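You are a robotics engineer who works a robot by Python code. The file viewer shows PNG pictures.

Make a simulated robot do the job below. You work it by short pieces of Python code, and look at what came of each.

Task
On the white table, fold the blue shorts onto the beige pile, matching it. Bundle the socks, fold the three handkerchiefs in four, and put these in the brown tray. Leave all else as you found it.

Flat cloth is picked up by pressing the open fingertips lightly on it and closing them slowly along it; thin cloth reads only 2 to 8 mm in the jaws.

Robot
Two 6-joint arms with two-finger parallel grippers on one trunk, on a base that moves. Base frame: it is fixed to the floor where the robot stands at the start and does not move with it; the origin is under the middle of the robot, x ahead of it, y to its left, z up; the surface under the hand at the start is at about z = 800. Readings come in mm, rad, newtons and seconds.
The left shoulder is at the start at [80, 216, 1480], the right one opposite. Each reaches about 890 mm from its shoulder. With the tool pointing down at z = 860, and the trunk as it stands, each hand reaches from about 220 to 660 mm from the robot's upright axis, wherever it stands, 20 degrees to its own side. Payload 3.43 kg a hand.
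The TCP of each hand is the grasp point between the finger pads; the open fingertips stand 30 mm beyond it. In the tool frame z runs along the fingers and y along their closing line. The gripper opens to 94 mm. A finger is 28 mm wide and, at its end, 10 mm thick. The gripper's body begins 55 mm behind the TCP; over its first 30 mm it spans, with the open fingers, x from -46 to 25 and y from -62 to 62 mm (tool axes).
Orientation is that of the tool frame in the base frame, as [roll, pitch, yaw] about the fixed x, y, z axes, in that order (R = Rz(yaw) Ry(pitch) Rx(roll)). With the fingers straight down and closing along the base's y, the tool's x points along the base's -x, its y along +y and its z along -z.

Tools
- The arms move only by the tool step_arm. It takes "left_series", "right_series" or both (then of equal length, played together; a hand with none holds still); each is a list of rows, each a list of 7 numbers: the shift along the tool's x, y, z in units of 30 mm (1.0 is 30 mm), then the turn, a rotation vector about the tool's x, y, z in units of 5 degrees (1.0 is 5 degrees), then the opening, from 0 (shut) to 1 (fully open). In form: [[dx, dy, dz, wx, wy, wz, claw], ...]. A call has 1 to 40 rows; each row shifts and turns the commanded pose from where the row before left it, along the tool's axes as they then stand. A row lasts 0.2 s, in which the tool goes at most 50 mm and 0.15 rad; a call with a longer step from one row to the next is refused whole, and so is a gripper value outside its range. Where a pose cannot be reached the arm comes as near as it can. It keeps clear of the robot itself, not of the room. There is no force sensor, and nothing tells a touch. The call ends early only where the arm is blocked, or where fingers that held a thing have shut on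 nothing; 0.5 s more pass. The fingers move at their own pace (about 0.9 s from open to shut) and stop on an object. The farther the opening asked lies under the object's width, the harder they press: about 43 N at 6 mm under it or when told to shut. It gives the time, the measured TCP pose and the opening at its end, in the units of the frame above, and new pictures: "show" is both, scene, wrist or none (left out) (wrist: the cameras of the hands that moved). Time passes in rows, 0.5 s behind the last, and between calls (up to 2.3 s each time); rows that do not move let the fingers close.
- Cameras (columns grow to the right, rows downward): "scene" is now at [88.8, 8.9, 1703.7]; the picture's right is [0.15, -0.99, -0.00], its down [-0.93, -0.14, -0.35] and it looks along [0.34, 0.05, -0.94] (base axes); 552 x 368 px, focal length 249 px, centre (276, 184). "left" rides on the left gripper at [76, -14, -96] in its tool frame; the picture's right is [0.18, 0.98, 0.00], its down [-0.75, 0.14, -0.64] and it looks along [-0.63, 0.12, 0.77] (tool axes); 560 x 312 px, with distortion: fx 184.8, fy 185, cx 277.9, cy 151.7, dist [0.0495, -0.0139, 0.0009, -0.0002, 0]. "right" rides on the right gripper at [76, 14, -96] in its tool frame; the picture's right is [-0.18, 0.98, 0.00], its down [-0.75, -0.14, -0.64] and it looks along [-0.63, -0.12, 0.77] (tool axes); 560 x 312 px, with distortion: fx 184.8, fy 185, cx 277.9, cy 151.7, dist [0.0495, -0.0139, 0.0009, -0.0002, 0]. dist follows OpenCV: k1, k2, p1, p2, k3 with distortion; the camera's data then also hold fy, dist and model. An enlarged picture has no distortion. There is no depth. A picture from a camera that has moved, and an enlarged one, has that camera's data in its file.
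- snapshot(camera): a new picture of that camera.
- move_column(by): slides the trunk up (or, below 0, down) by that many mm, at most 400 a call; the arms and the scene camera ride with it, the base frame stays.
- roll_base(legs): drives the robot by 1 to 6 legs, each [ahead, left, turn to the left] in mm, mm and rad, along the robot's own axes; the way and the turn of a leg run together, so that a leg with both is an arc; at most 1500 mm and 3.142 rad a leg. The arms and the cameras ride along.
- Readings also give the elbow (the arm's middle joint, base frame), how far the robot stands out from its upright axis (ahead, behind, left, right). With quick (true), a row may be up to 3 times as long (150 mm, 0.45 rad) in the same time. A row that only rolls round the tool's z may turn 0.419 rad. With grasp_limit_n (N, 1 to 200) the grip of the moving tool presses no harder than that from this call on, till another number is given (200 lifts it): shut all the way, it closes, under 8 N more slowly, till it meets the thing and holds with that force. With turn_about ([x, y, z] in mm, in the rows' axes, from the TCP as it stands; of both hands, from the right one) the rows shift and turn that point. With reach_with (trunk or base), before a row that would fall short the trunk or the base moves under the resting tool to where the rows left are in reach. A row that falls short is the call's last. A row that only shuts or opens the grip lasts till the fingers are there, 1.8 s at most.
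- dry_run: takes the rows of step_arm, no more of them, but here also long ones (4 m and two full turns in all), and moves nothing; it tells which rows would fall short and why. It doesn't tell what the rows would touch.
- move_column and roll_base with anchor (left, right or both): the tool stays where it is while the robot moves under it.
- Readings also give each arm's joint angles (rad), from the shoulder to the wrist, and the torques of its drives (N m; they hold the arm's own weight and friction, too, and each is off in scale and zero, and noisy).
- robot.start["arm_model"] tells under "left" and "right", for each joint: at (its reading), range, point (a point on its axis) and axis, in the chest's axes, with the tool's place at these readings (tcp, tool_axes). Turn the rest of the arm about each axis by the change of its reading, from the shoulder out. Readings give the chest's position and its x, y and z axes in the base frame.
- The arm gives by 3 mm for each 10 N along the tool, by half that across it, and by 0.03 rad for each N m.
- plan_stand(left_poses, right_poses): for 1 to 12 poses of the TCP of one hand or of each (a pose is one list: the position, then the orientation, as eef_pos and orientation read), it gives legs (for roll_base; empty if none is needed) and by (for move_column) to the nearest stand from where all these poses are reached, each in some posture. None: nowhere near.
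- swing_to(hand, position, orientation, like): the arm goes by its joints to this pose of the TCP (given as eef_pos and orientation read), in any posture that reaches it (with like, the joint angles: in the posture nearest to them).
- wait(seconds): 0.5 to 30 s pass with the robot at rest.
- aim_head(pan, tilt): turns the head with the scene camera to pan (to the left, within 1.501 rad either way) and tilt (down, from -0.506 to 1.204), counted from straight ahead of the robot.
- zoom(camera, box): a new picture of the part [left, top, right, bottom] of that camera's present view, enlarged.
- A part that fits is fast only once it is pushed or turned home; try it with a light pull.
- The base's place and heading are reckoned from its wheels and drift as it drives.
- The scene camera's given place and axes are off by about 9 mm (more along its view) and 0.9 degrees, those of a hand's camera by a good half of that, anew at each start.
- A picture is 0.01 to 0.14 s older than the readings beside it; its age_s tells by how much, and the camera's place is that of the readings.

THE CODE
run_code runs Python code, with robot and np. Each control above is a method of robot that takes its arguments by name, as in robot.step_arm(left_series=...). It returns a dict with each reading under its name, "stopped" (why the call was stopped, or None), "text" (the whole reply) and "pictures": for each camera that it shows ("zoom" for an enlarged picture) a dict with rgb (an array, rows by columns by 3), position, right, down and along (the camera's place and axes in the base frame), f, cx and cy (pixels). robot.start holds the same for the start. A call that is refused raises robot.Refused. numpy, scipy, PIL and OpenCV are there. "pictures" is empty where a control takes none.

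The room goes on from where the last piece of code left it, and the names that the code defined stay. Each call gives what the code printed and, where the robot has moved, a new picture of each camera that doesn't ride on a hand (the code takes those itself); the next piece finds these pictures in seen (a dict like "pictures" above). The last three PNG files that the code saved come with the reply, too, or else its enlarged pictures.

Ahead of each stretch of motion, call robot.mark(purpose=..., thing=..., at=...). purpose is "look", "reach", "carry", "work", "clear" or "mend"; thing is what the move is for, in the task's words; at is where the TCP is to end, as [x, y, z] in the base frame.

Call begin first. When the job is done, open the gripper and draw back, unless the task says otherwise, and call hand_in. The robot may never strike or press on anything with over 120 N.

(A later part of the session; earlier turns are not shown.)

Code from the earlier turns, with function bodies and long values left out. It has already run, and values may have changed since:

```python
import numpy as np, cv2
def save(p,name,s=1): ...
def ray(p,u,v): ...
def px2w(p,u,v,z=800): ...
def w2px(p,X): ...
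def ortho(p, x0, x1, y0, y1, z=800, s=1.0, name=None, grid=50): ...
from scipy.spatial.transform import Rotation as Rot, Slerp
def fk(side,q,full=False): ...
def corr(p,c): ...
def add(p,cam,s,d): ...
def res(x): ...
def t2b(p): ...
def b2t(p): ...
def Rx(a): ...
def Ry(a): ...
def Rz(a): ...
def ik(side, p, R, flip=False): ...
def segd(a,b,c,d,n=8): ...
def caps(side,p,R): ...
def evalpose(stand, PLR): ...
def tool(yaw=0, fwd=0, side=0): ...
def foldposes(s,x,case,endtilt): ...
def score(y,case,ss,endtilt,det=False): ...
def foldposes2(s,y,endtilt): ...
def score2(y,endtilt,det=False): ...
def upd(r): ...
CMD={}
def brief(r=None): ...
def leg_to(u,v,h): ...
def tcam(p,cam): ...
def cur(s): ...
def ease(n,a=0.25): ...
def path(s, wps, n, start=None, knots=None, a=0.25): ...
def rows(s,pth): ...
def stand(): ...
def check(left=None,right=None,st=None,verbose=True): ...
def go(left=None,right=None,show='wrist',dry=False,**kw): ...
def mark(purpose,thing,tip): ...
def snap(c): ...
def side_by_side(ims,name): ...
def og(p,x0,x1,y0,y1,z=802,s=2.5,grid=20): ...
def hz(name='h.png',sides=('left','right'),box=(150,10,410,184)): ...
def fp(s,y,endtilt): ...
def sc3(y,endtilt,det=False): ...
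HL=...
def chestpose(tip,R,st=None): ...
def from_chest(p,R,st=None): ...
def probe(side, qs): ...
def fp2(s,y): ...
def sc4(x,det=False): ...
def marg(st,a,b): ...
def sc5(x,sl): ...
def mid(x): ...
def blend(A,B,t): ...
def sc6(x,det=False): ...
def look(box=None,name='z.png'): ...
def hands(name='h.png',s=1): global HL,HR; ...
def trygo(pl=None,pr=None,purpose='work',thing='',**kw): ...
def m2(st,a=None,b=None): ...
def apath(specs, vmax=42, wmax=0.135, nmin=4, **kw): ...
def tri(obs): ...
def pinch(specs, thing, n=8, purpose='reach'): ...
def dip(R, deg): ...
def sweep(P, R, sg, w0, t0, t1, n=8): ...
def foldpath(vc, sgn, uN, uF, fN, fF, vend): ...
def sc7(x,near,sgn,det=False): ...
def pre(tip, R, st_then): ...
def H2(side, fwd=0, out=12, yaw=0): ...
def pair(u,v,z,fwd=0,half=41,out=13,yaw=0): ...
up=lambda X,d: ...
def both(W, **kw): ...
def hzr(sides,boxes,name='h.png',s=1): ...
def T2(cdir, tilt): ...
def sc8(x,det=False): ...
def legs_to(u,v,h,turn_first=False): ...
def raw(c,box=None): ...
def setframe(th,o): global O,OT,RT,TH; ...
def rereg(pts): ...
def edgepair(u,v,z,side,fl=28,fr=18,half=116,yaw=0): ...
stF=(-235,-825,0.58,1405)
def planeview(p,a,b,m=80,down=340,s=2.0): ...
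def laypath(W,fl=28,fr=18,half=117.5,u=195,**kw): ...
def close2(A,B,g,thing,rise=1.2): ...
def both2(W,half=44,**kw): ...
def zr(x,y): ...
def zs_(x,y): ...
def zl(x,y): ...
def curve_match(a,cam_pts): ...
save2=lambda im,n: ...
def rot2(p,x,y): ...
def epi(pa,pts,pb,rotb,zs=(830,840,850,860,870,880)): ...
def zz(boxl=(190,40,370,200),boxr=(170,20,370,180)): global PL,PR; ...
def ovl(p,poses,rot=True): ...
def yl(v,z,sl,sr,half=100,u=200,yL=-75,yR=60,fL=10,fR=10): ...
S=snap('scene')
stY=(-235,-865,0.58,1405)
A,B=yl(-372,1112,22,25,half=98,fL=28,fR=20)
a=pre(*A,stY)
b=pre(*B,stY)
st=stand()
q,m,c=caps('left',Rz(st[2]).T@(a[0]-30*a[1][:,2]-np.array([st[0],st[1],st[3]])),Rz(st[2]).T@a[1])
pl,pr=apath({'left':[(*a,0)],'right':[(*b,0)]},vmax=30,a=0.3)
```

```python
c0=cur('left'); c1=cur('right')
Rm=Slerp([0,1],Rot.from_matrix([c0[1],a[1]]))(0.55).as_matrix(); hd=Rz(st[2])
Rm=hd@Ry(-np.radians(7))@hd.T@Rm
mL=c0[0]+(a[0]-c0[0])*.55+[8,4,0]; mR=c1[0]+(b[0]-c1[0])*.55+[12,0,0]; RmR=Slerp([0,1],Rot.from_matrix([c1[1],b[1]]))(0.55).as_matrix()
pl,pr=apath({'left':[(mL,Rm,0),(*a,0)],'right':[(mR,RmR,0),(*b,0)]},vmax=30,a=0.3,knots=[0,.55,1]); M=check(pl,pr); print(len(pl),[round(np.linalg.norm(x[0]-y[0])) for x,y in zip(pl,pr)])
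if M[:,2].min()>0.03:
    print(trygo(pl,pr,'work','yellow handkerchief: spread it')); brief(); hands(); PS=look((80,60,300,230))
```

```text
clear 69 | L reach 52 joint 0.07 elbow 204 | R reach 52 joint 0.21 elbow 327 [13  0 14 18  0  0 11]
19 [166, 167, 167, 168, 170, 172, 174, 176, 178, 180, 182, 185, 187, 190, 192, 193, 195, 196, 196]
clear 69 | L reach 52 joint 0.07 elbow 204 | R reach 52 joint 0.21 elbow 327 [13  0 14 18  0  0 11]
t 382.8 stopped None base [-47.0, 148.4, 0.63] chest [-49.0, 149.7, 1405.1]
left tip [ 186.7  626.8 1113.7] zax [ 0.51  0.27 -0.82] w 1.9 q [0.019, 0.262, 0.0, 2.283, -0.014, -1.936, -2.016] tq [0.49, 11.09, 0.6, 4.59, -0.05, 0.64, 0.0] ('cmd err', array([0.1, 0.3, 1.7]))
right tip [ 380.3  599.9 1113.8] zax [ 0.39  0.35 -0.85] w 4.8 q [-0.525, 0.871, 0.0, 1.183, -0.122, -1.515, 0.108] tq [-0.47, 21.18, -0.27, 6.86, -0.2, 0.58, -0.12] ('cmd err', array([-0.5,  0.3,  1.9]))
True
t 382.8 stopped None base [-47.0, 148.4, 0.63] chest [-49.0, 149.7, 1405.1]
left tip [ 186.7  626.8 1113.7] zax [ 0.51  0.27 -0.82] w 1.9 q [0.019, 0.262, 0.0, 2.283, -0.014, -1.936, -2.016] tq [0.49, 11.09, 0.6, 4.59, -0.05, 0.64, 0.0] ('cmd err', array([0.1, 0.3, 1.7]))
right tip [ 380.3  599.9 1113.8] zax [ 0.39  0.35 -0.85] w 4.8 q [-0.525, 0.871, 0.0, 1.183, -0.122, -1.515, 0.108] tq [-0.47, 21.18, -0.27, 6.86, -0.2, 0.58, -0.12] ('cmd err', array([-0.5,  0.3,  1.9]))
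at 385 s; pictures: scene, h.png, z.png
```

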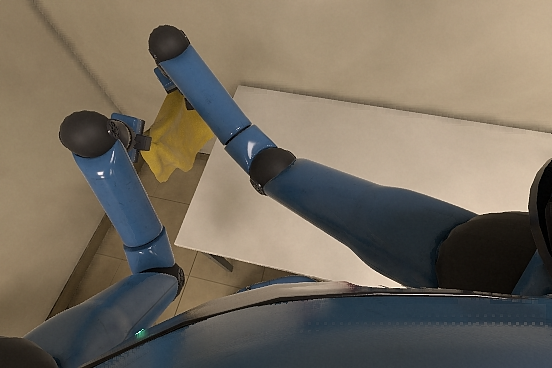

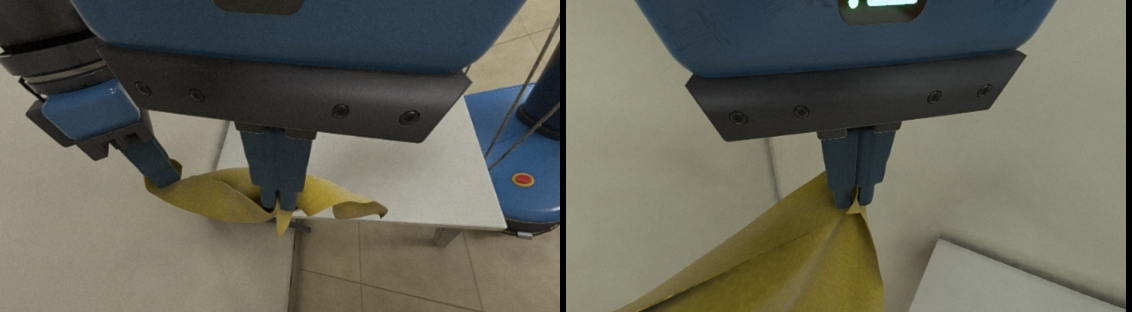

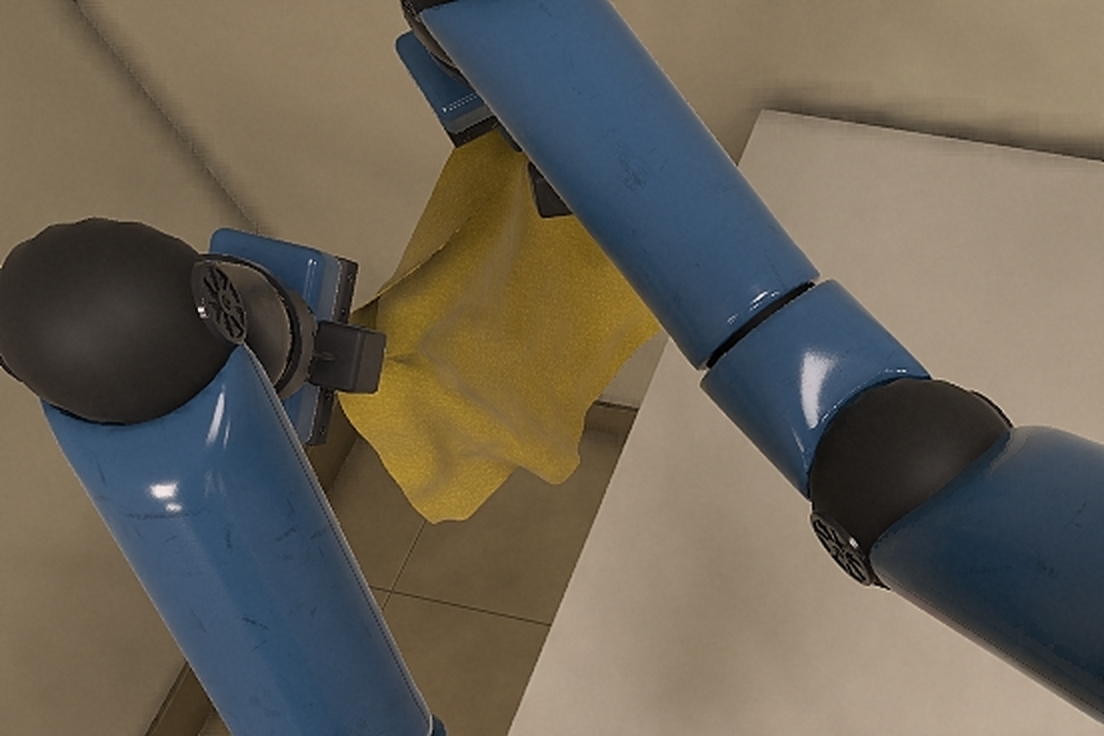

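```python
save2(planeview(PS,cur('left')[0],cur('right')[0],m=120,down=360,s=2),'c.png')
zz((130,40,430,207),(230,0,530,167))
```

```text
at 388 s; pictures: c.png, a.png, b.png
```

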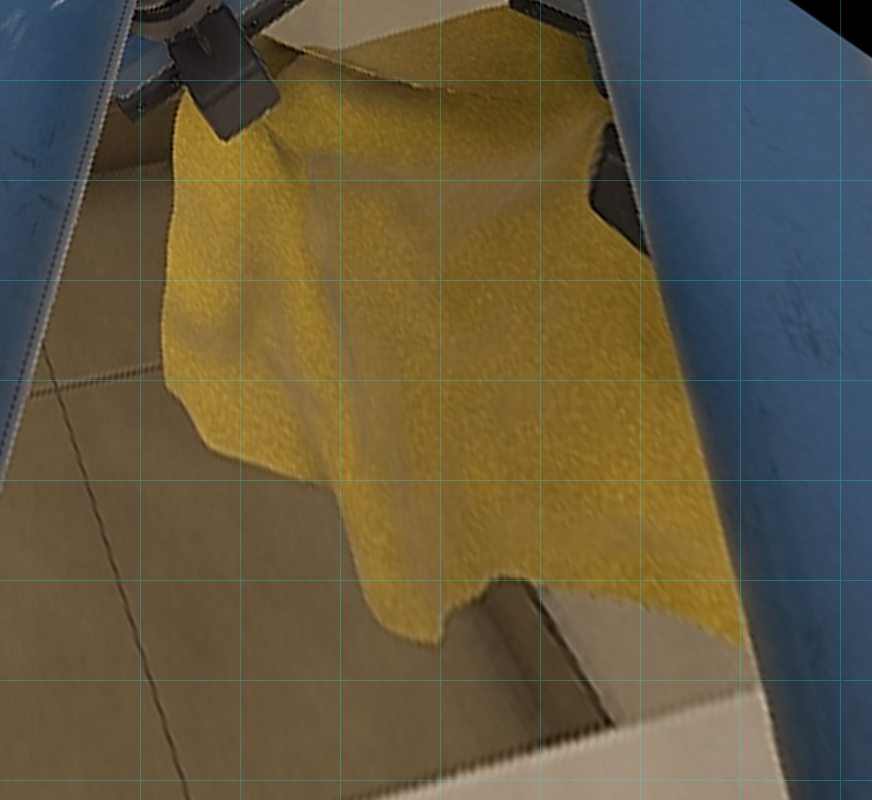

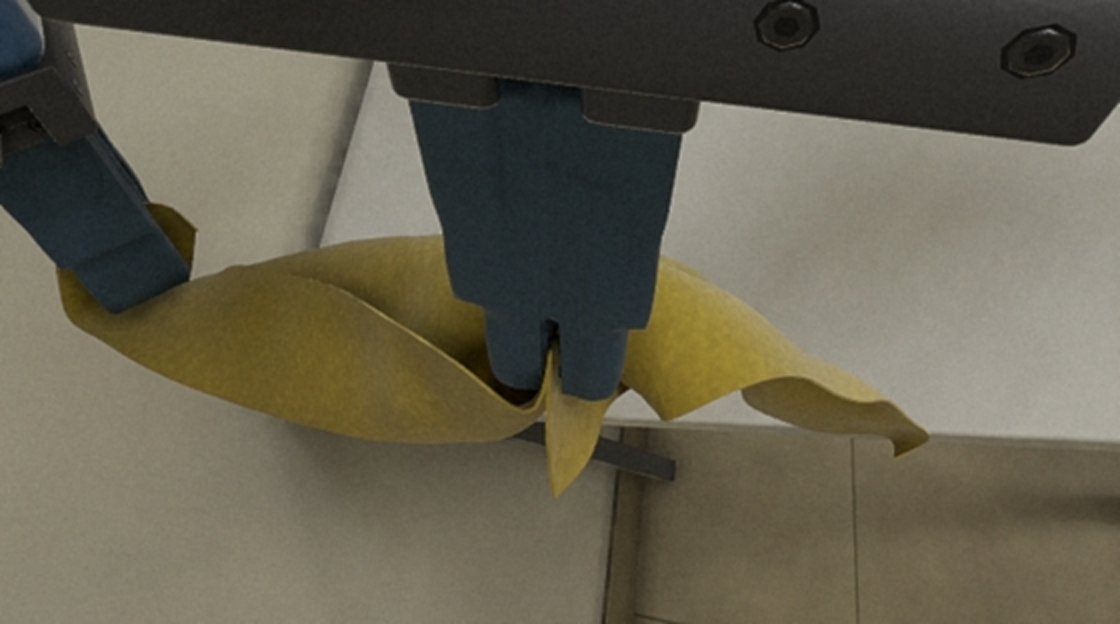

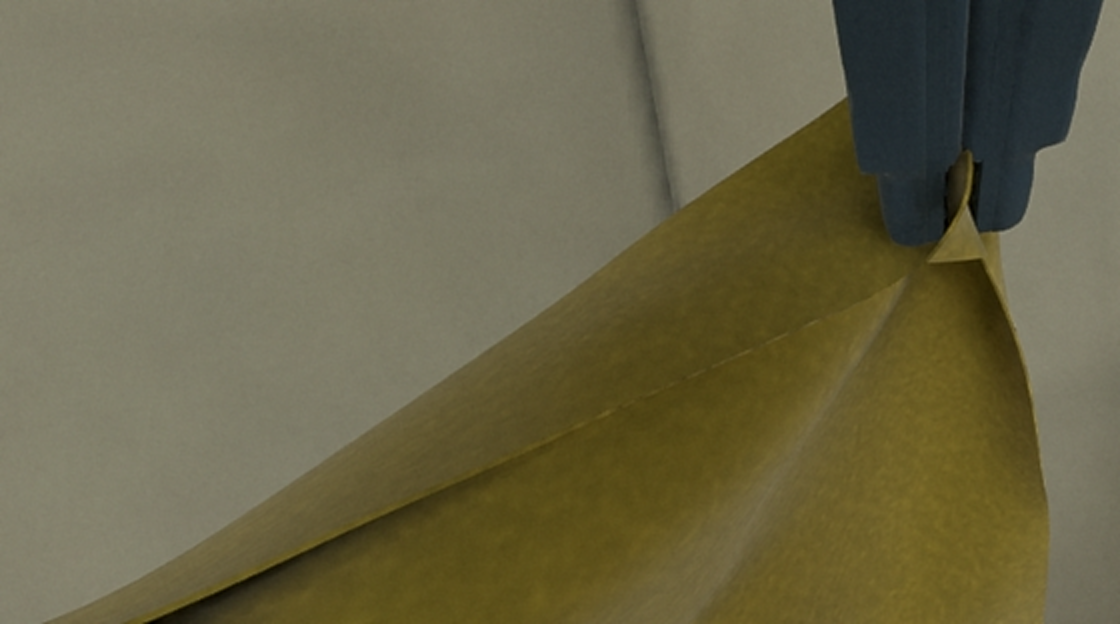

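```python
mark('carry','yellow handkerchief',A[0])
r=upd(robot.roll_base(legs=[leg_to(*stY[:3])])); CMD.clear(); brief(); print(stand())
S=snap('scene'); hands()
save2(og(S,-40,800,-1250,-200,z=802,s=1,grid=50),'c.png')
```

```text
t 395.1 stopped None base [152.2, -891.7, 0.796] chest [149.1, -891.7, 1405.0]
left tip [ 105.5 -374.2 1113.4] zax [ 0.46  0.34 -0.82] w 1.9 q [0.017, 0.262, 0.0, 2.283, -0.014, -1.936, -2.016] tq [0.41, 10.88, 0.97, 4.6, -0.02, 0.67, 0.02] 
right tip [ 300.3 -368.9 1113.4] zax [ 0.33  0.41 -0.85] w 4.8 q [-0.527, 0.869, 0.0, 1.183, -0.122, -1.515, 0.108] tq [-0.01, 22.3, -0.37, 6.79, -0.19, 0.63, -0.15] 
(np.float64(-219.35690874542584), np.float64(-875.9496226648521), np.float64(0.6063949388556236), np.float64(1405.0))
at 397 s; pictures: scene, h.png, c.png
```

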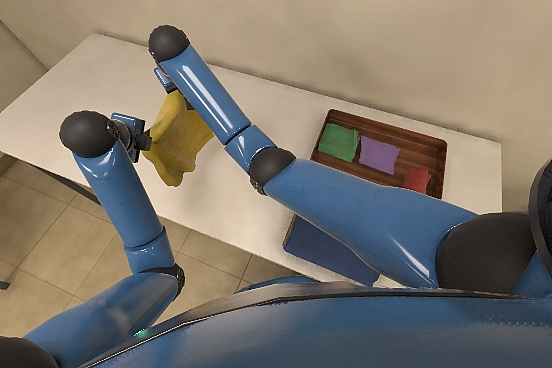

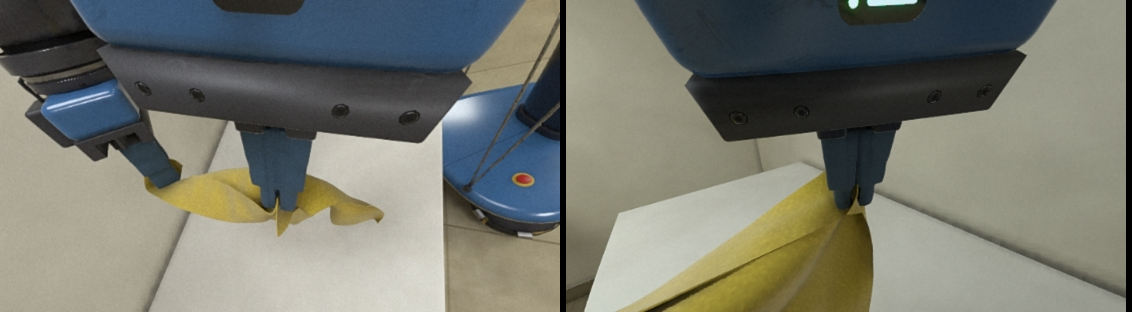

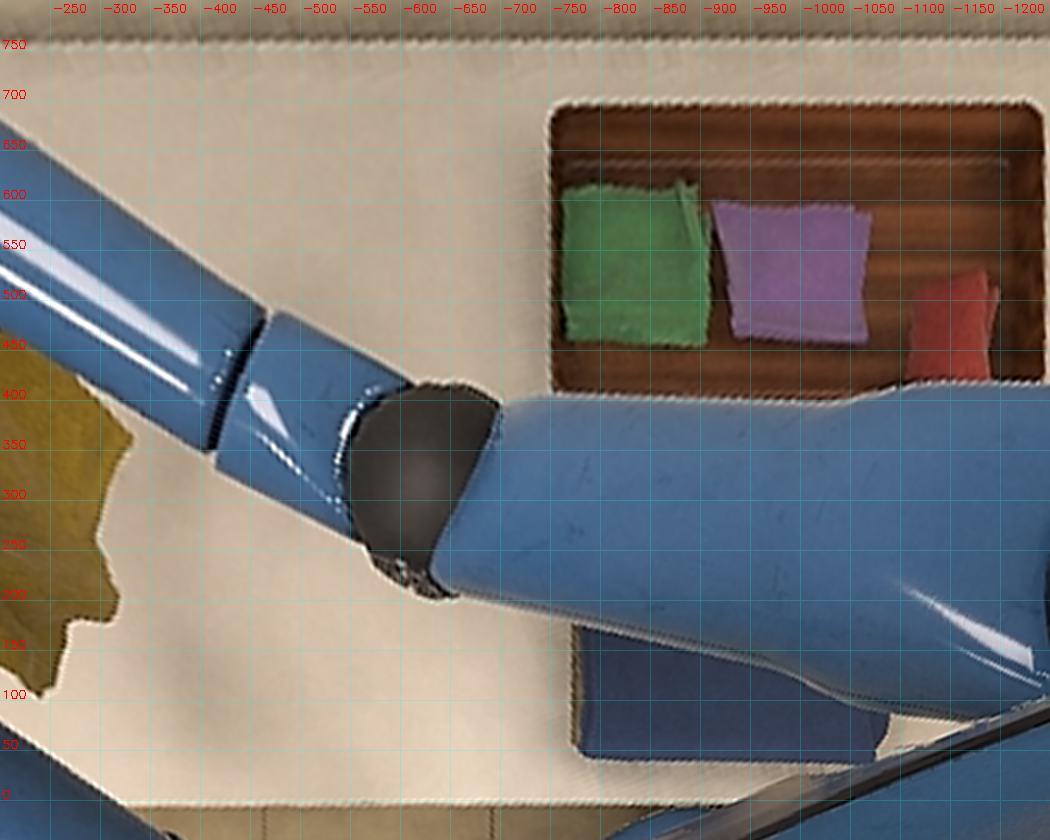

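```python
def ylay(W,half=99,u=203,**kw):
    L=[];Rr=[]
    for v,zl,zr,sl,sr,fl,g in W:
        a,b=yl(v,zl,sl,sr,half=half,u=u,fL=fl,fR=18); b[0][2]=zr; L.append((*a,g)); Rr.append((*b,g))
    return apath({'left':L,'right':Rr},**kw)
pl,pr=ylay([(-378,1048,1048,22,25,26,0),(-455,990,990,24,25,24,0),(-565,908,905,25,25,22,0),(-640,856,848,25,24,20,0),(-650,840,826,25,22,20,0)],vmax=26,a=0.2)
M=check(pl,pr)
if M[:,[2,5]].min()>0.0:
    print(trygo(pl,pr,'work','yellow handkerchief: lay it flat')); brief()
    S=snap('scene'); hands(); PS=look((130,90,330,260))
```

```text
clear 47 | L reach 203 joint 0.07 elbow 181 | R reach 69 joint 0.44 elbow 186 [22 22 22 11  4  0 21]
clear 47 | L reach 203 joint 0.07 elbow 181 | R reach 69 joint 0.44 elbow 186 [22 22 22 11  4  0 21]
t 405.0 stopped None base [152.3, -891.8, 0.796] chest [149.5, -892.5, 1405.1]
left tip [ 104.3 -651.   840. ] zax [ 0.34  0.4  -0.85] w 1.9 q [-0.899, -0.12, 0.0, 1.805, -0.504, -1.454, -1.096] tq [0.79, 5.84, 1.05, 6.36, -0.52, 0.3, -0.04] ('cmd err', array([ 0.2, -1. , -0. ]))
right tip [ 302.4 -650.6  825.8] zax [ 0.31  0.36 -0.88] w 4.8 q [-0.206, 0.059, 0.0, 1.588, 0.021, -1.155, -0.178] tq [0.11, 10.71, -0.31, 6.94, 0.07, 0.69, -0.16] ('cmd err', array([ 0.4, -0.6, -0.3]))
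True
t 405.0 stopped None base [152.3, -891.8, 0.796] chest [149.5, -892.5, 1405.1]
left tip [ 104.3 -651.   840. ] zax [ 0.34  0.4  -0.85] w 1.9 q [-0.899, -0.12, 0.0, 1.805, -0.504, -1.454, -1.096] tq [0.79, 5.84, 1.05, 6.36, -0.52, 0.3, -0.04] ('cmd err', array([ 0.2, -1. , -0. ]))
right tip [ 302.4 -650.6  825.8] zax [ 0.31  0.36 -0.88] w 4.8 q [-0.206, 0.059, 0.0, 1.588, 0.021, -1.155, -0.178] tq [0.11, 10.71, -0.31, 6.94, 0.07, 0.69, -0.16] ('cmd err', array([ 0.4, -0.6, -0.3]))
at 406 s; pictures: scene, h.png, z.png
```

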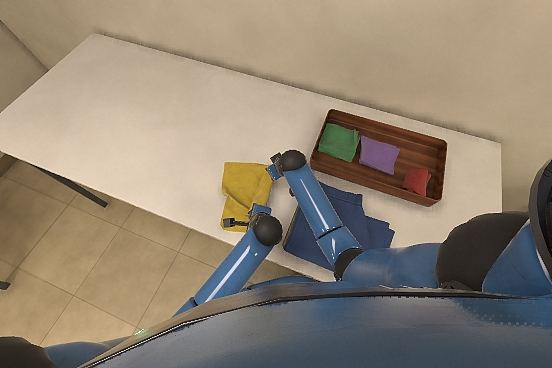

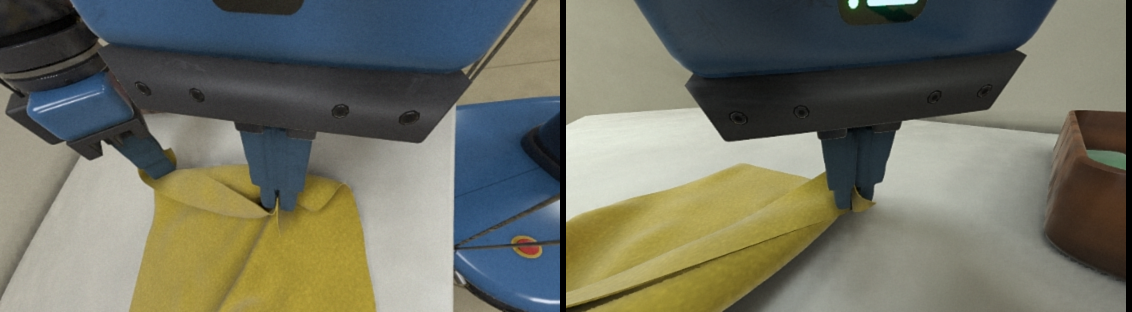

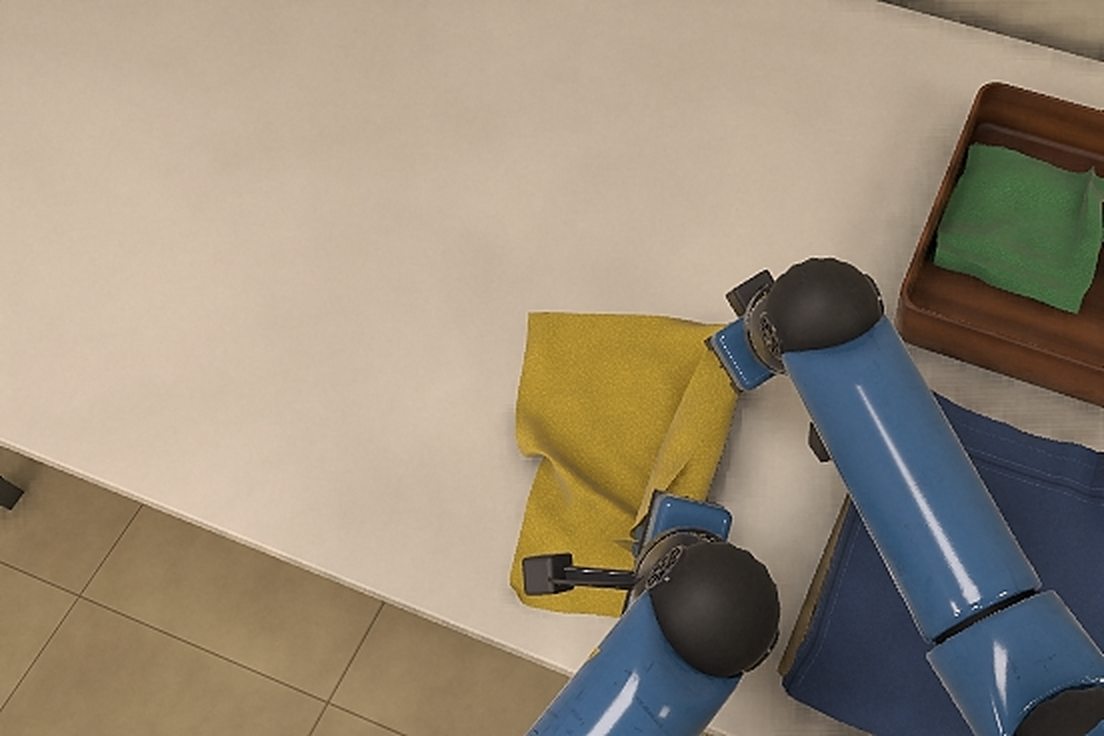

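```python
PS=look((200,145,300,245))
side_by_side([og(PS,0,400,-720,-350,z=802,s=2),og(HL,0,400,-720,-350,z=802,s=2)],'c.png')
zz((150,0,450,167),(200,0,560,200))
```

```text
at 406 s; pictures: c.png, a.png, b.png
```

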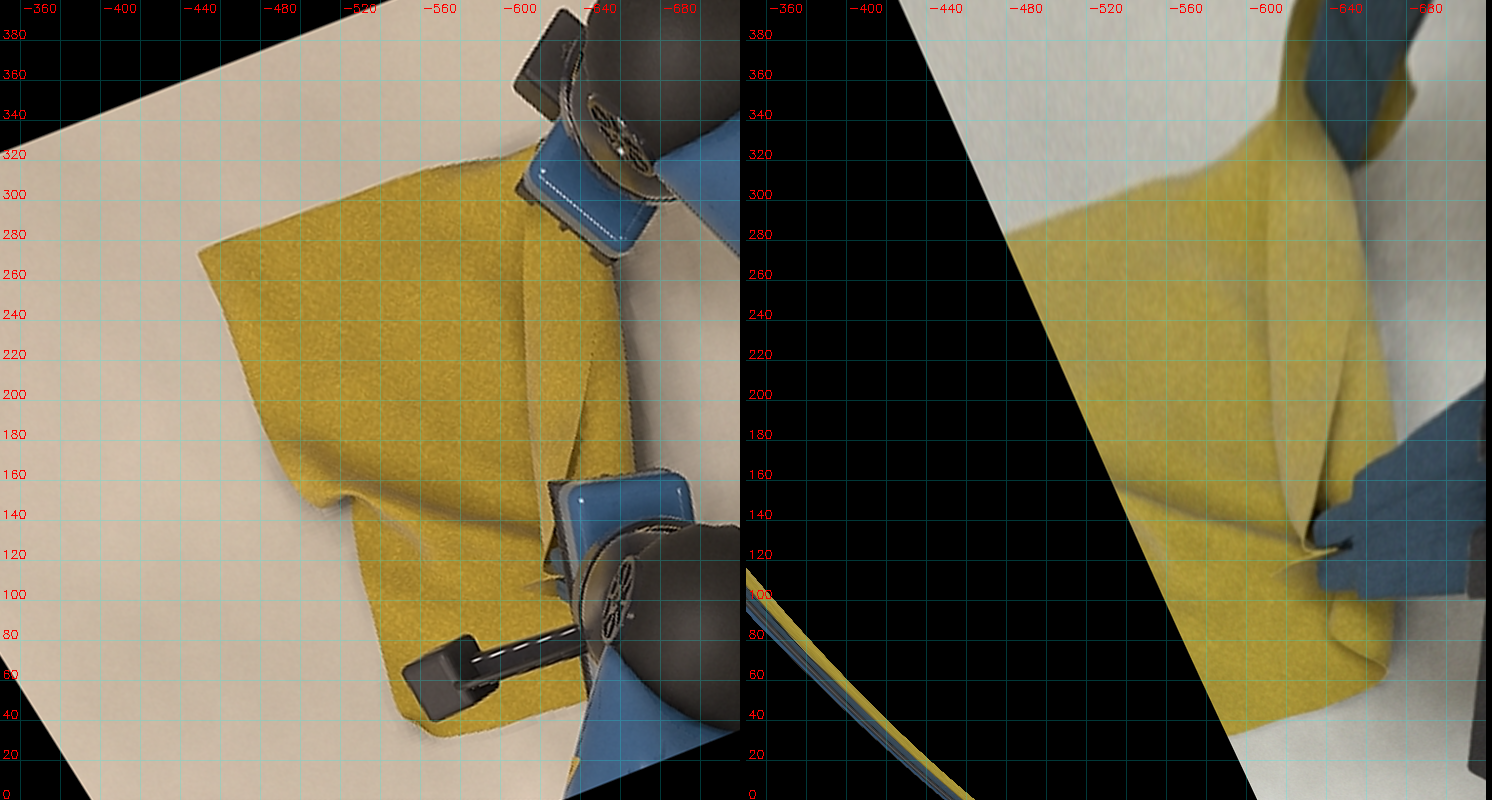

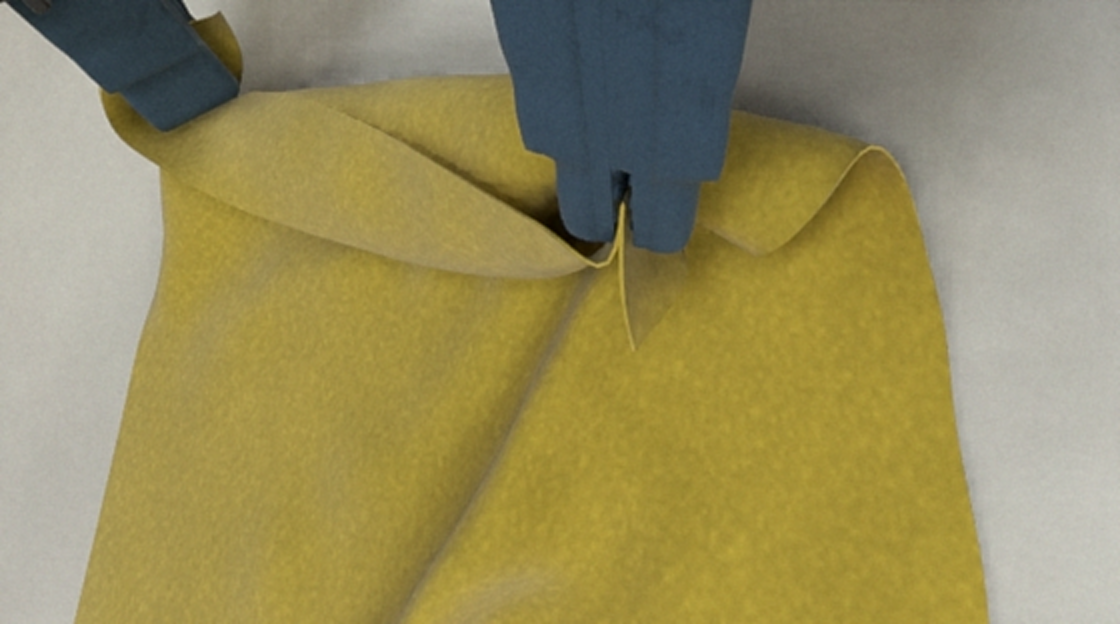

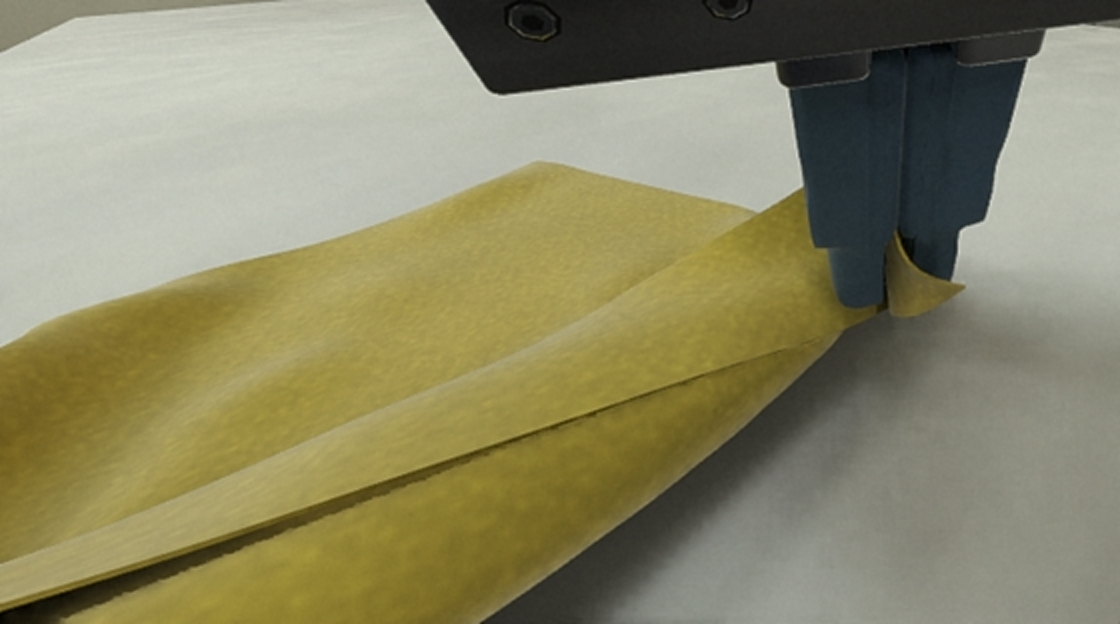

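```python
st=stand()
for p,R in [((108,-668,893),tool(-75,20,25)),((120,-690,900),tool(-75,15,25)),((125,-705,900),tool(-75,10,20)),((130,-720,900),tool(-75,10,10)),((130,-750,930),tool(-75,10,0)),((140,-790,940),tool(-75,5,-15)),((140,-800,940),tool(-75,5,-25))]:
    print(p,m2(st,(np.array(p,float),R),(np.array([345,-670,900.]),tool(45,12,15))))
for L_,R_ in [(((85,-690,801),tool(18,6)),((290,-595,800),tool(18,0))),(((85,-690,801),tool(18,10,-8)),((290,-595,800),tool(18,0,10)))]:
    print(m2(st,(np.array(L_[0],float),L_[1]),(np.array(R_[0],float),R_[1])))
```

```text
(108, -668, 893) cl 55 l reach 235 joint 0.02 elb 181 q[-0.95 -0.08  1.93 -0.51 -1.62 -1.13] | r reach 169 joint 0.45 elb 200 q[-0.1   0.22  1.66  0.06 -1.55 -0.04]
(120, -690, 900) cl 18 l reach 215 joint -0.01 elb 184 q[-0.98  0.03  1.85 -0.5  -1.75 -1.12] | r reach 169 joint 0.45 elb 200 q[-0.1   0.22  1.66  0.06 -1.55 -0.04]
(125, -705, 900) cl 4 l reach 204 joint 0.02 elb 188 q[-0.95  0.1   1.81 -0.4  -1.83 -1.11] | r reach 169 joint 0.45 elb 200 q[-0.1   0.22  1.66  0.06 -1.55 -0.04]
(130, -720, 900) cl 16 l reach 213 joint 0.08 elb 188 q[-0.89  0.1   1.84 -0.22 -1.81 -1.11] | r reach 169 joint 0.45 elb 200 q[-0.1   0.22  1.66  0.06 -1.55 -0.04]
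(130, -750, 930) cl 14 l reach 234 joint 0.11 elb 190 q[-0.86  0.12  1.93 -0.05 -1.87 -1.07] | r reach 169 joint 0.45 elb 200 q[-0.1   0.22  1.66  0.06 -1.55 -0.04]
(140, -790, 940) cl -4 l reach 215 joint 0.12 elb 196 q[-0.79  0.19  1.85  0.25 -1.89 -1.01] | r reach 169 joint 0.45 elb 200 q[-0.1   0.22  1.66  0.06 -1.55 -0.04]
(140, -800, 940) cl 8 l reach 212 joint 0.18 elb 194 q[-0.72  0.16  1.84  0.44 -1.83 -1.02] | r reach 169 joint 0.45 elb 200 q[-0.1   0.22  1.66  0.06 -1.55 -0.04]
cl 37 l reach 182 joint 0.26 elb 182 q[-0.71 -0.05  1.71 -0.01 -1.56  0.42] | r reach 43 joint 0.56 elb 249 q[-0.31  0.52  0.93 -0.   -1.45  0.6 ]
cl 79 l reach 190 joint 0.35 elb 181 q[-0.62 -0.1   1.75  0.14 -1.48  0.34] | r reach 66 joint 0.63 elb 227 q[-0.25  0.41  1.11  0.12 -1.38  0.53]
at 406 s; pictures: none, as the robot has not moved
```

```python
RR=tool(60,18,22)
L=[(np.array([110,-668,890.]),tool(-75,18,24),0),(np.array([112,-674,893.]),tool(-75,17,22),44),(np.array([118,-700,915.]),tool(-70,14,12),50),(np.array([105,-680,955.]),tool(-50,12,0),54)]
Rr=[(np.array([300,-656,820.]),RR,0),(np.array([303,-658,817.]),RR,40),(np.array([330,-672,850.]),tool(55,15,20),48),(np.array([340,-640,905.]),tool(40,8,15),54)]
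pl,pr=apath({'left':L,'right':Rr},knots=[0,.28,.55,.8,1],nmin=18,vmax=24,a=0.1)
M=check(pl,pr)
if M[:,[2,5]].min()>0.0 and M[:,0].min()>15:
    print(trygo(pl,pr,'clear','yellow handkerchief')); brief()
    hands(); PS=look((200,145,310,255))
    save2(og(PS,0,400,-850,-400,z=802,s=2),'c.png')
```

```text
clear 27 | L reach 206 joint 0.04 elbow 181 | R reach 150 joint 0.41 elbow 185 [ 9  0  5  1 18 18  6]
clear 27 | L reach 206 joint 0.04 elbow 181 | R reach 150 joint 0.41 elbow 185 [ 9  0  5  1 18 18  6]
t 410.4 stopped None base [152.3, -891.8, 0.796] chest [149.6, -892.5, 1405.1]
left tip [ 105.3 -681.   954.7] zax [ 0.21  0.   -0.98] w 53.7 q [-0.688, 0.028, 0.0, 2.115, -0.021, -1.936, -0.803] tq [-0.08, 8.33, 1.19, 5.65, -0.12, 0.25, -0.06] ('cmd err', array([ 0.3, -1.1, -0.2]))
right tip [ 339.9 -641.   904.9] zax [ 0.14  0.26 -0.96] w 54.7 q [-0.133, 0.297, 0.0, 1.581, 0.094, -1.59, 0.072] tq [0.13, 13.56, -0.42, 7.07, 0.14, 0.43, -0.21] ('cmd err', array([-0.2, -1.1, -0.1]))
True
t 410.4 stopped None base [152.3, -891.8, 0.796] chest [149.6, -892.5, 1405.1]
left tip [ 105.3 -681.   954.7] zax [ 0.21  0.   -0.98] w 53.7 q [-0.688, 0.028, 0.0, 2.115, -0.021, -1.936, -0.803] tq [-0.08, 8.33, 1.19, 5.65, -0.12, 0.25, -0.06] ('cmd err', array([ 0.3, -1.1, -0.2]))
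right tip [ 339.9 -641.   904.9] zax [ 0.14  0.26 -0.96] w 54.7 q [-0.133, 0.297, 0.0, 1.581, 0.094, -1.59, 0.072] tq [0.13, 13.56, -0.42, 7.07, 0.14, 0.43, -0.21] ('cmd err', array([-0.2, -1.1, -0.1]))
at 410 s; pictures: scene, h.png, z.png, c.png
```

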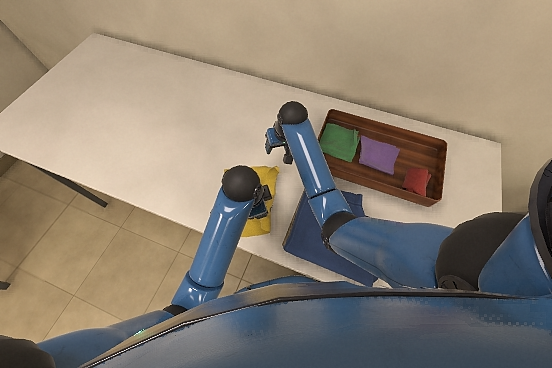

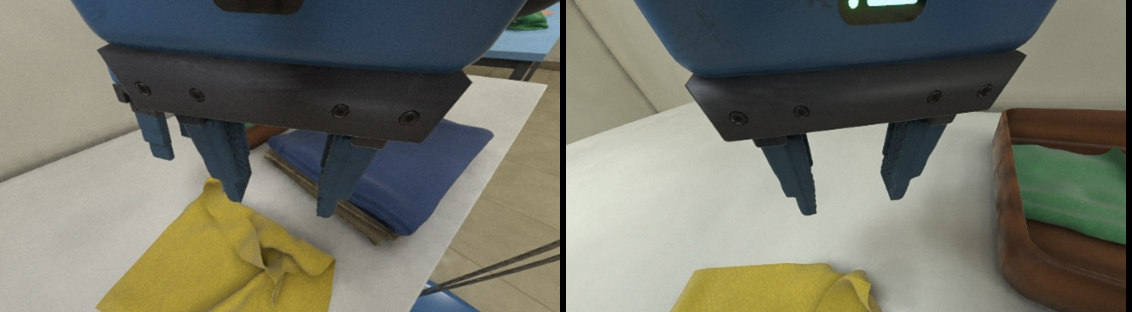

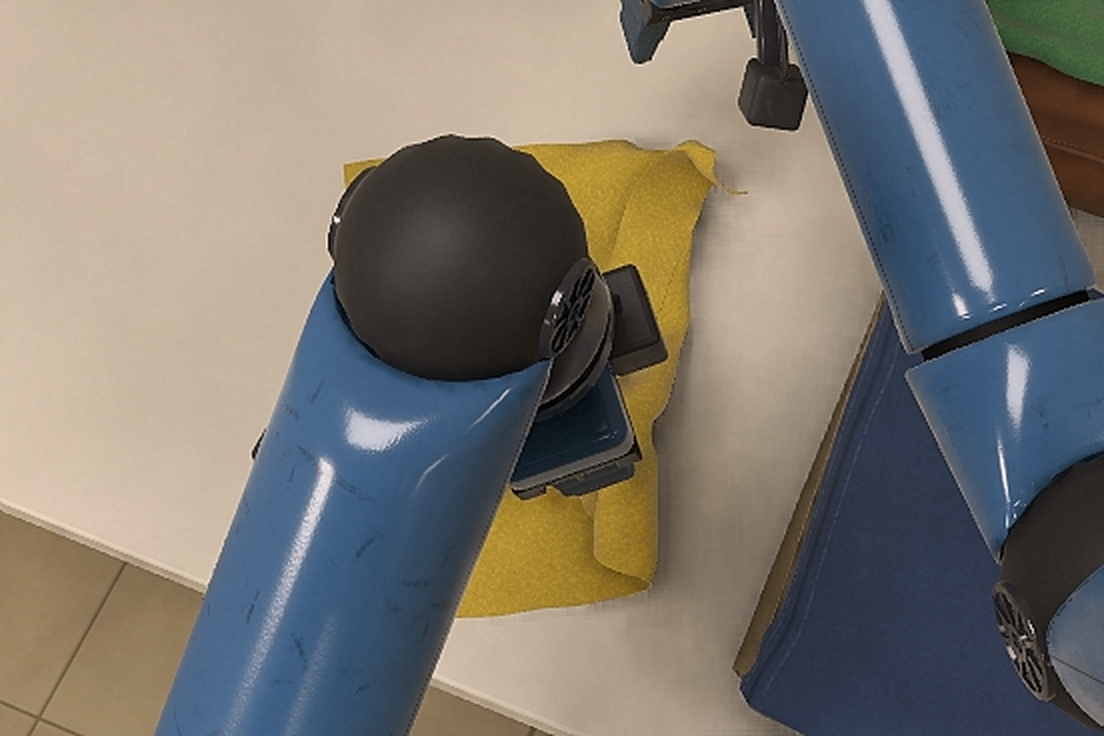

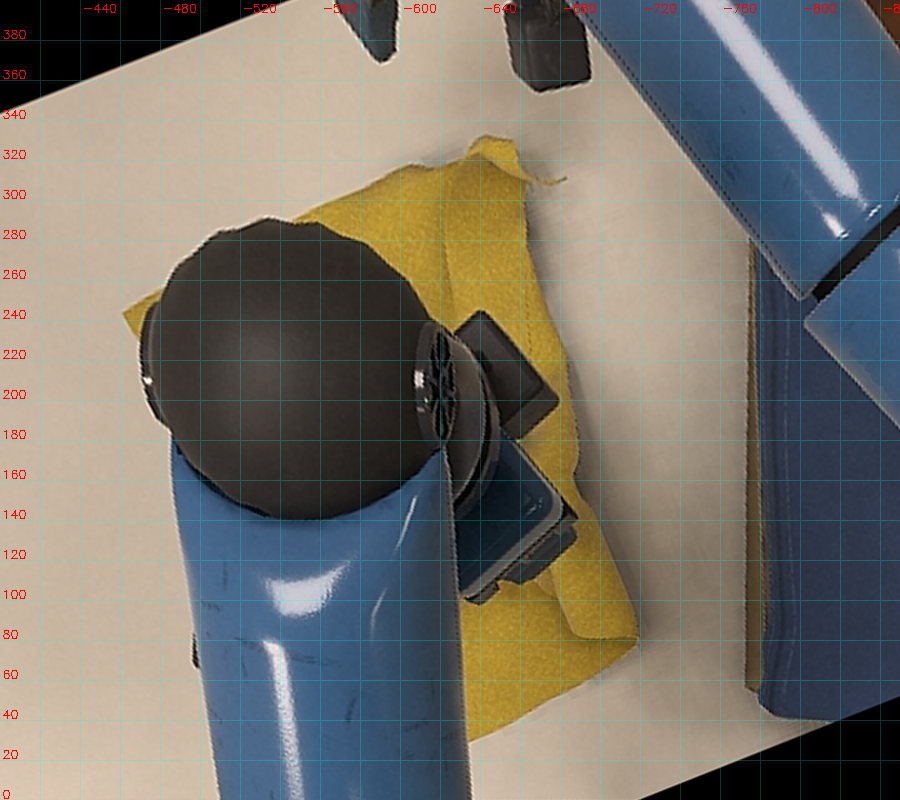

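```python
PL=tcam(raw('left',(210,0,470,145)),'left'); save2(cv2.resize(np.ascontiguousarray(PL['rgb'][::-1,::-1]),None,fx=2.4,fy=2.4,interpolation=cv2.INTER_CUBIC),'a.png')
save2(og(HL,0,360,-760,-420,z=806,s=2.6),'c.png')
PR=tcam(raw('right',(220,0,460,134)),'right'); save2(cv2.resize(np.ascontiguousarray(PR['rgb'][::-1,::-1]),None,fx=2,fy=2,interpolation=cv2.INTER_CUBIC),'b.png')
print(PL['position'])
```

```text
[  20.53471919 -636.21885491 1065.91890805]
at 410 s; pictures: a.png, c.png, b.png
```

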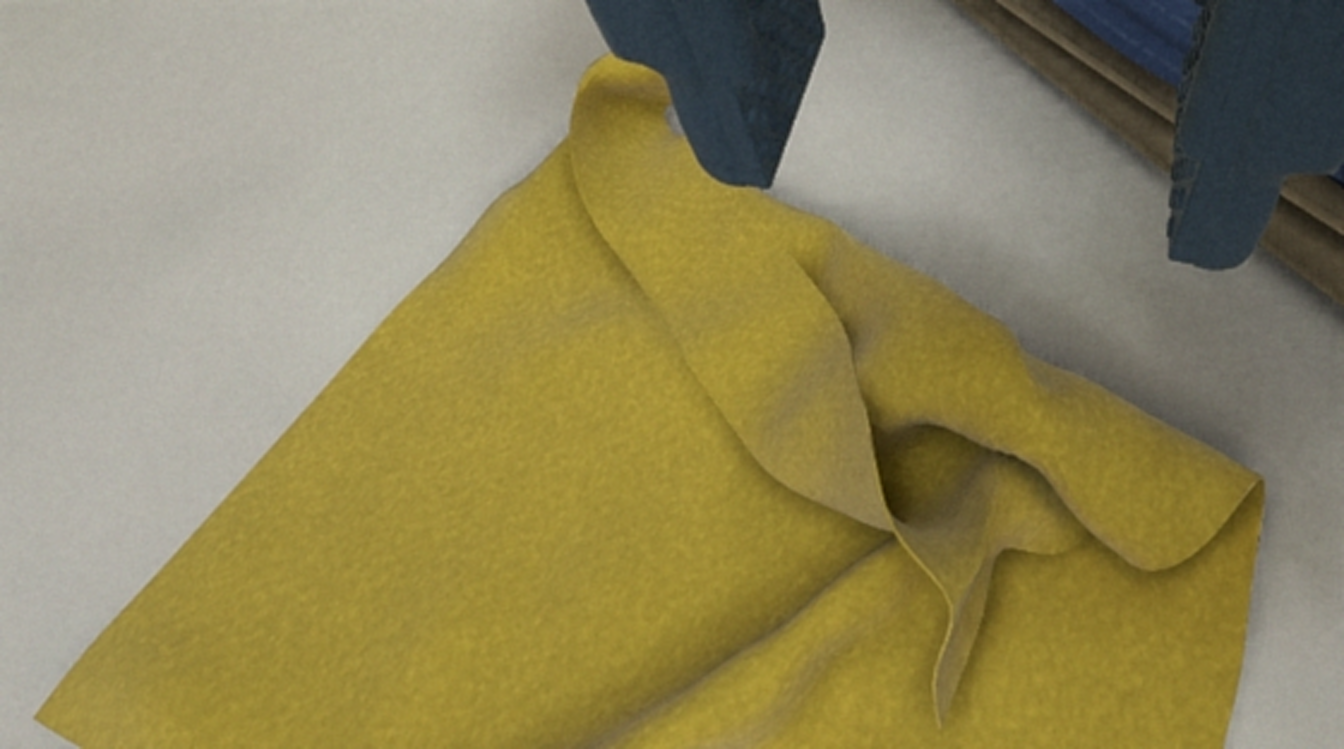

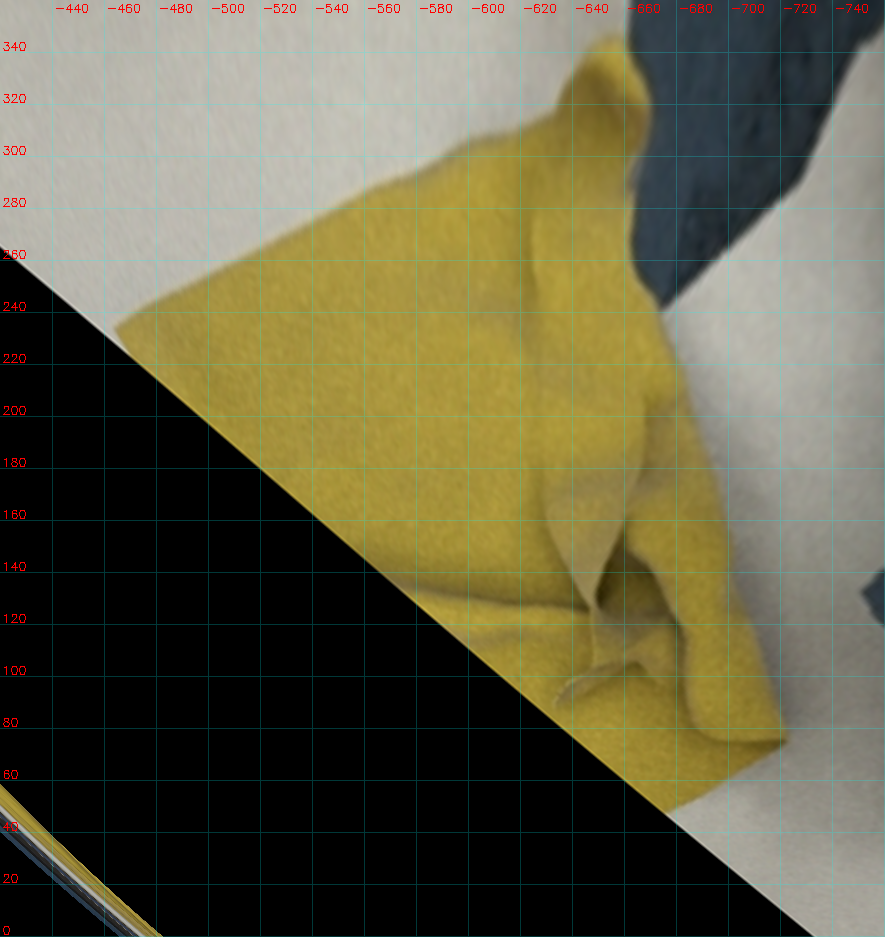

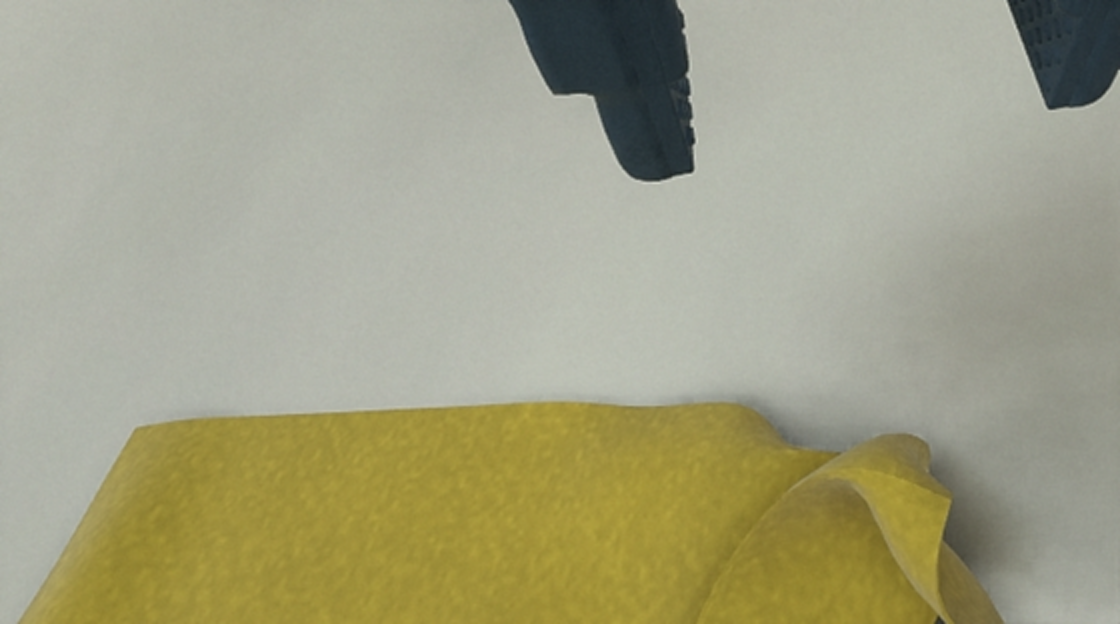

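```python
st=stand()
for L_,R_ in [(((135,-535,860),T2(-64,25)),((85,-650,885),tool(10,10,15))),(((135,-535,805),T2(-64,25)),((90,-640,812),tool(0,5,15))),(((135,-535,805),T2(-64,25)),((90,-640,812),tool(0,0,10))),(((135,-535,805),T2(-64,32)),((90,-640,812),tool(0,0,15))),
  (((188,-440,805),T2(-90,25)),((58,-683,810),tool(-20,10,35))),(((188,-440,805),T2(-90,25)),((310,-690,803),tool(30,10,15))),(((135,-535,805),T2(-64,25)),((90,-640,812),tool(180,0,15)))]:
    print(m2(st,(np.array(L_[0],float),L_[1]),(np.array(R_[0],float),R_[1])))
PS=look((205,150,295,250)); print(px2w(PS,0,0))
```

```text
cl 61 l reach 146 joint 0.26 elb 196 q[-0.09  0.19  1.55  0.44 -1.75 -1.55] | r reach 256 joint 0.25 elb 181 q[-0.72 -0.11  2.01 -0.11 -1.6   1.15]
cl 46 l reach 111 joint 0.42 elb 197 q[-0.09  0.19  1.37  0.44 -1.59 -1.63] | r reach 194 joint 0.32 elb 181 q[-0.65 -0.09  1.77 -0.   -1.4   1.27]
cl 38 l reach 111 joint 0.42 elb 197 q[-0.09  0.19  1.37  0.44 -1.59 -1.63] | r reach 181 joint 0.36 elb 182 q[-0.61 -0.02  1.71  0.06 -1.53  1.22]
cl 58 l reach 99 joint 0.42 elb 198 q[-0.03  0.21  1.31  0.55 -1.59 -1.7 ] | r reach 190 joint 0.38 elb 181 q[-0.59 -0.07  1.75  0.1  -1.44  1.2 ]
cl 250 l reach 3 joint 0.36 elb 314 q[-0.01  0.78  0.4   0.36 -1.44 -2.26] | r reach 232 joint 0.25 elb 200 q[-0.72 -0.42  1.92 -0.04 -0.87  1.75]
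cl 207 l reach 3 joint 0.36 elb 314 q[-0.01  0.78  0.4   0.36 -1.44 -2.26] | r reach 136 joint 0.69 elb 189 q[-0.11  0.11  1.5   0.08 -1.31  0.2 ]
cl 48 l reach 111 joint 0.42 elb 197 q[-0.09  0.19  1.37  0.44 -1.59 -1.63] | r reach 190 joint 0.38 elb 181 q[-0.59 -0.07  1.75  0.1  -1.44 -1.95]
[ 253.38776655 -235.52695593  800.        ]
at 410 s; pictures: z.png
```

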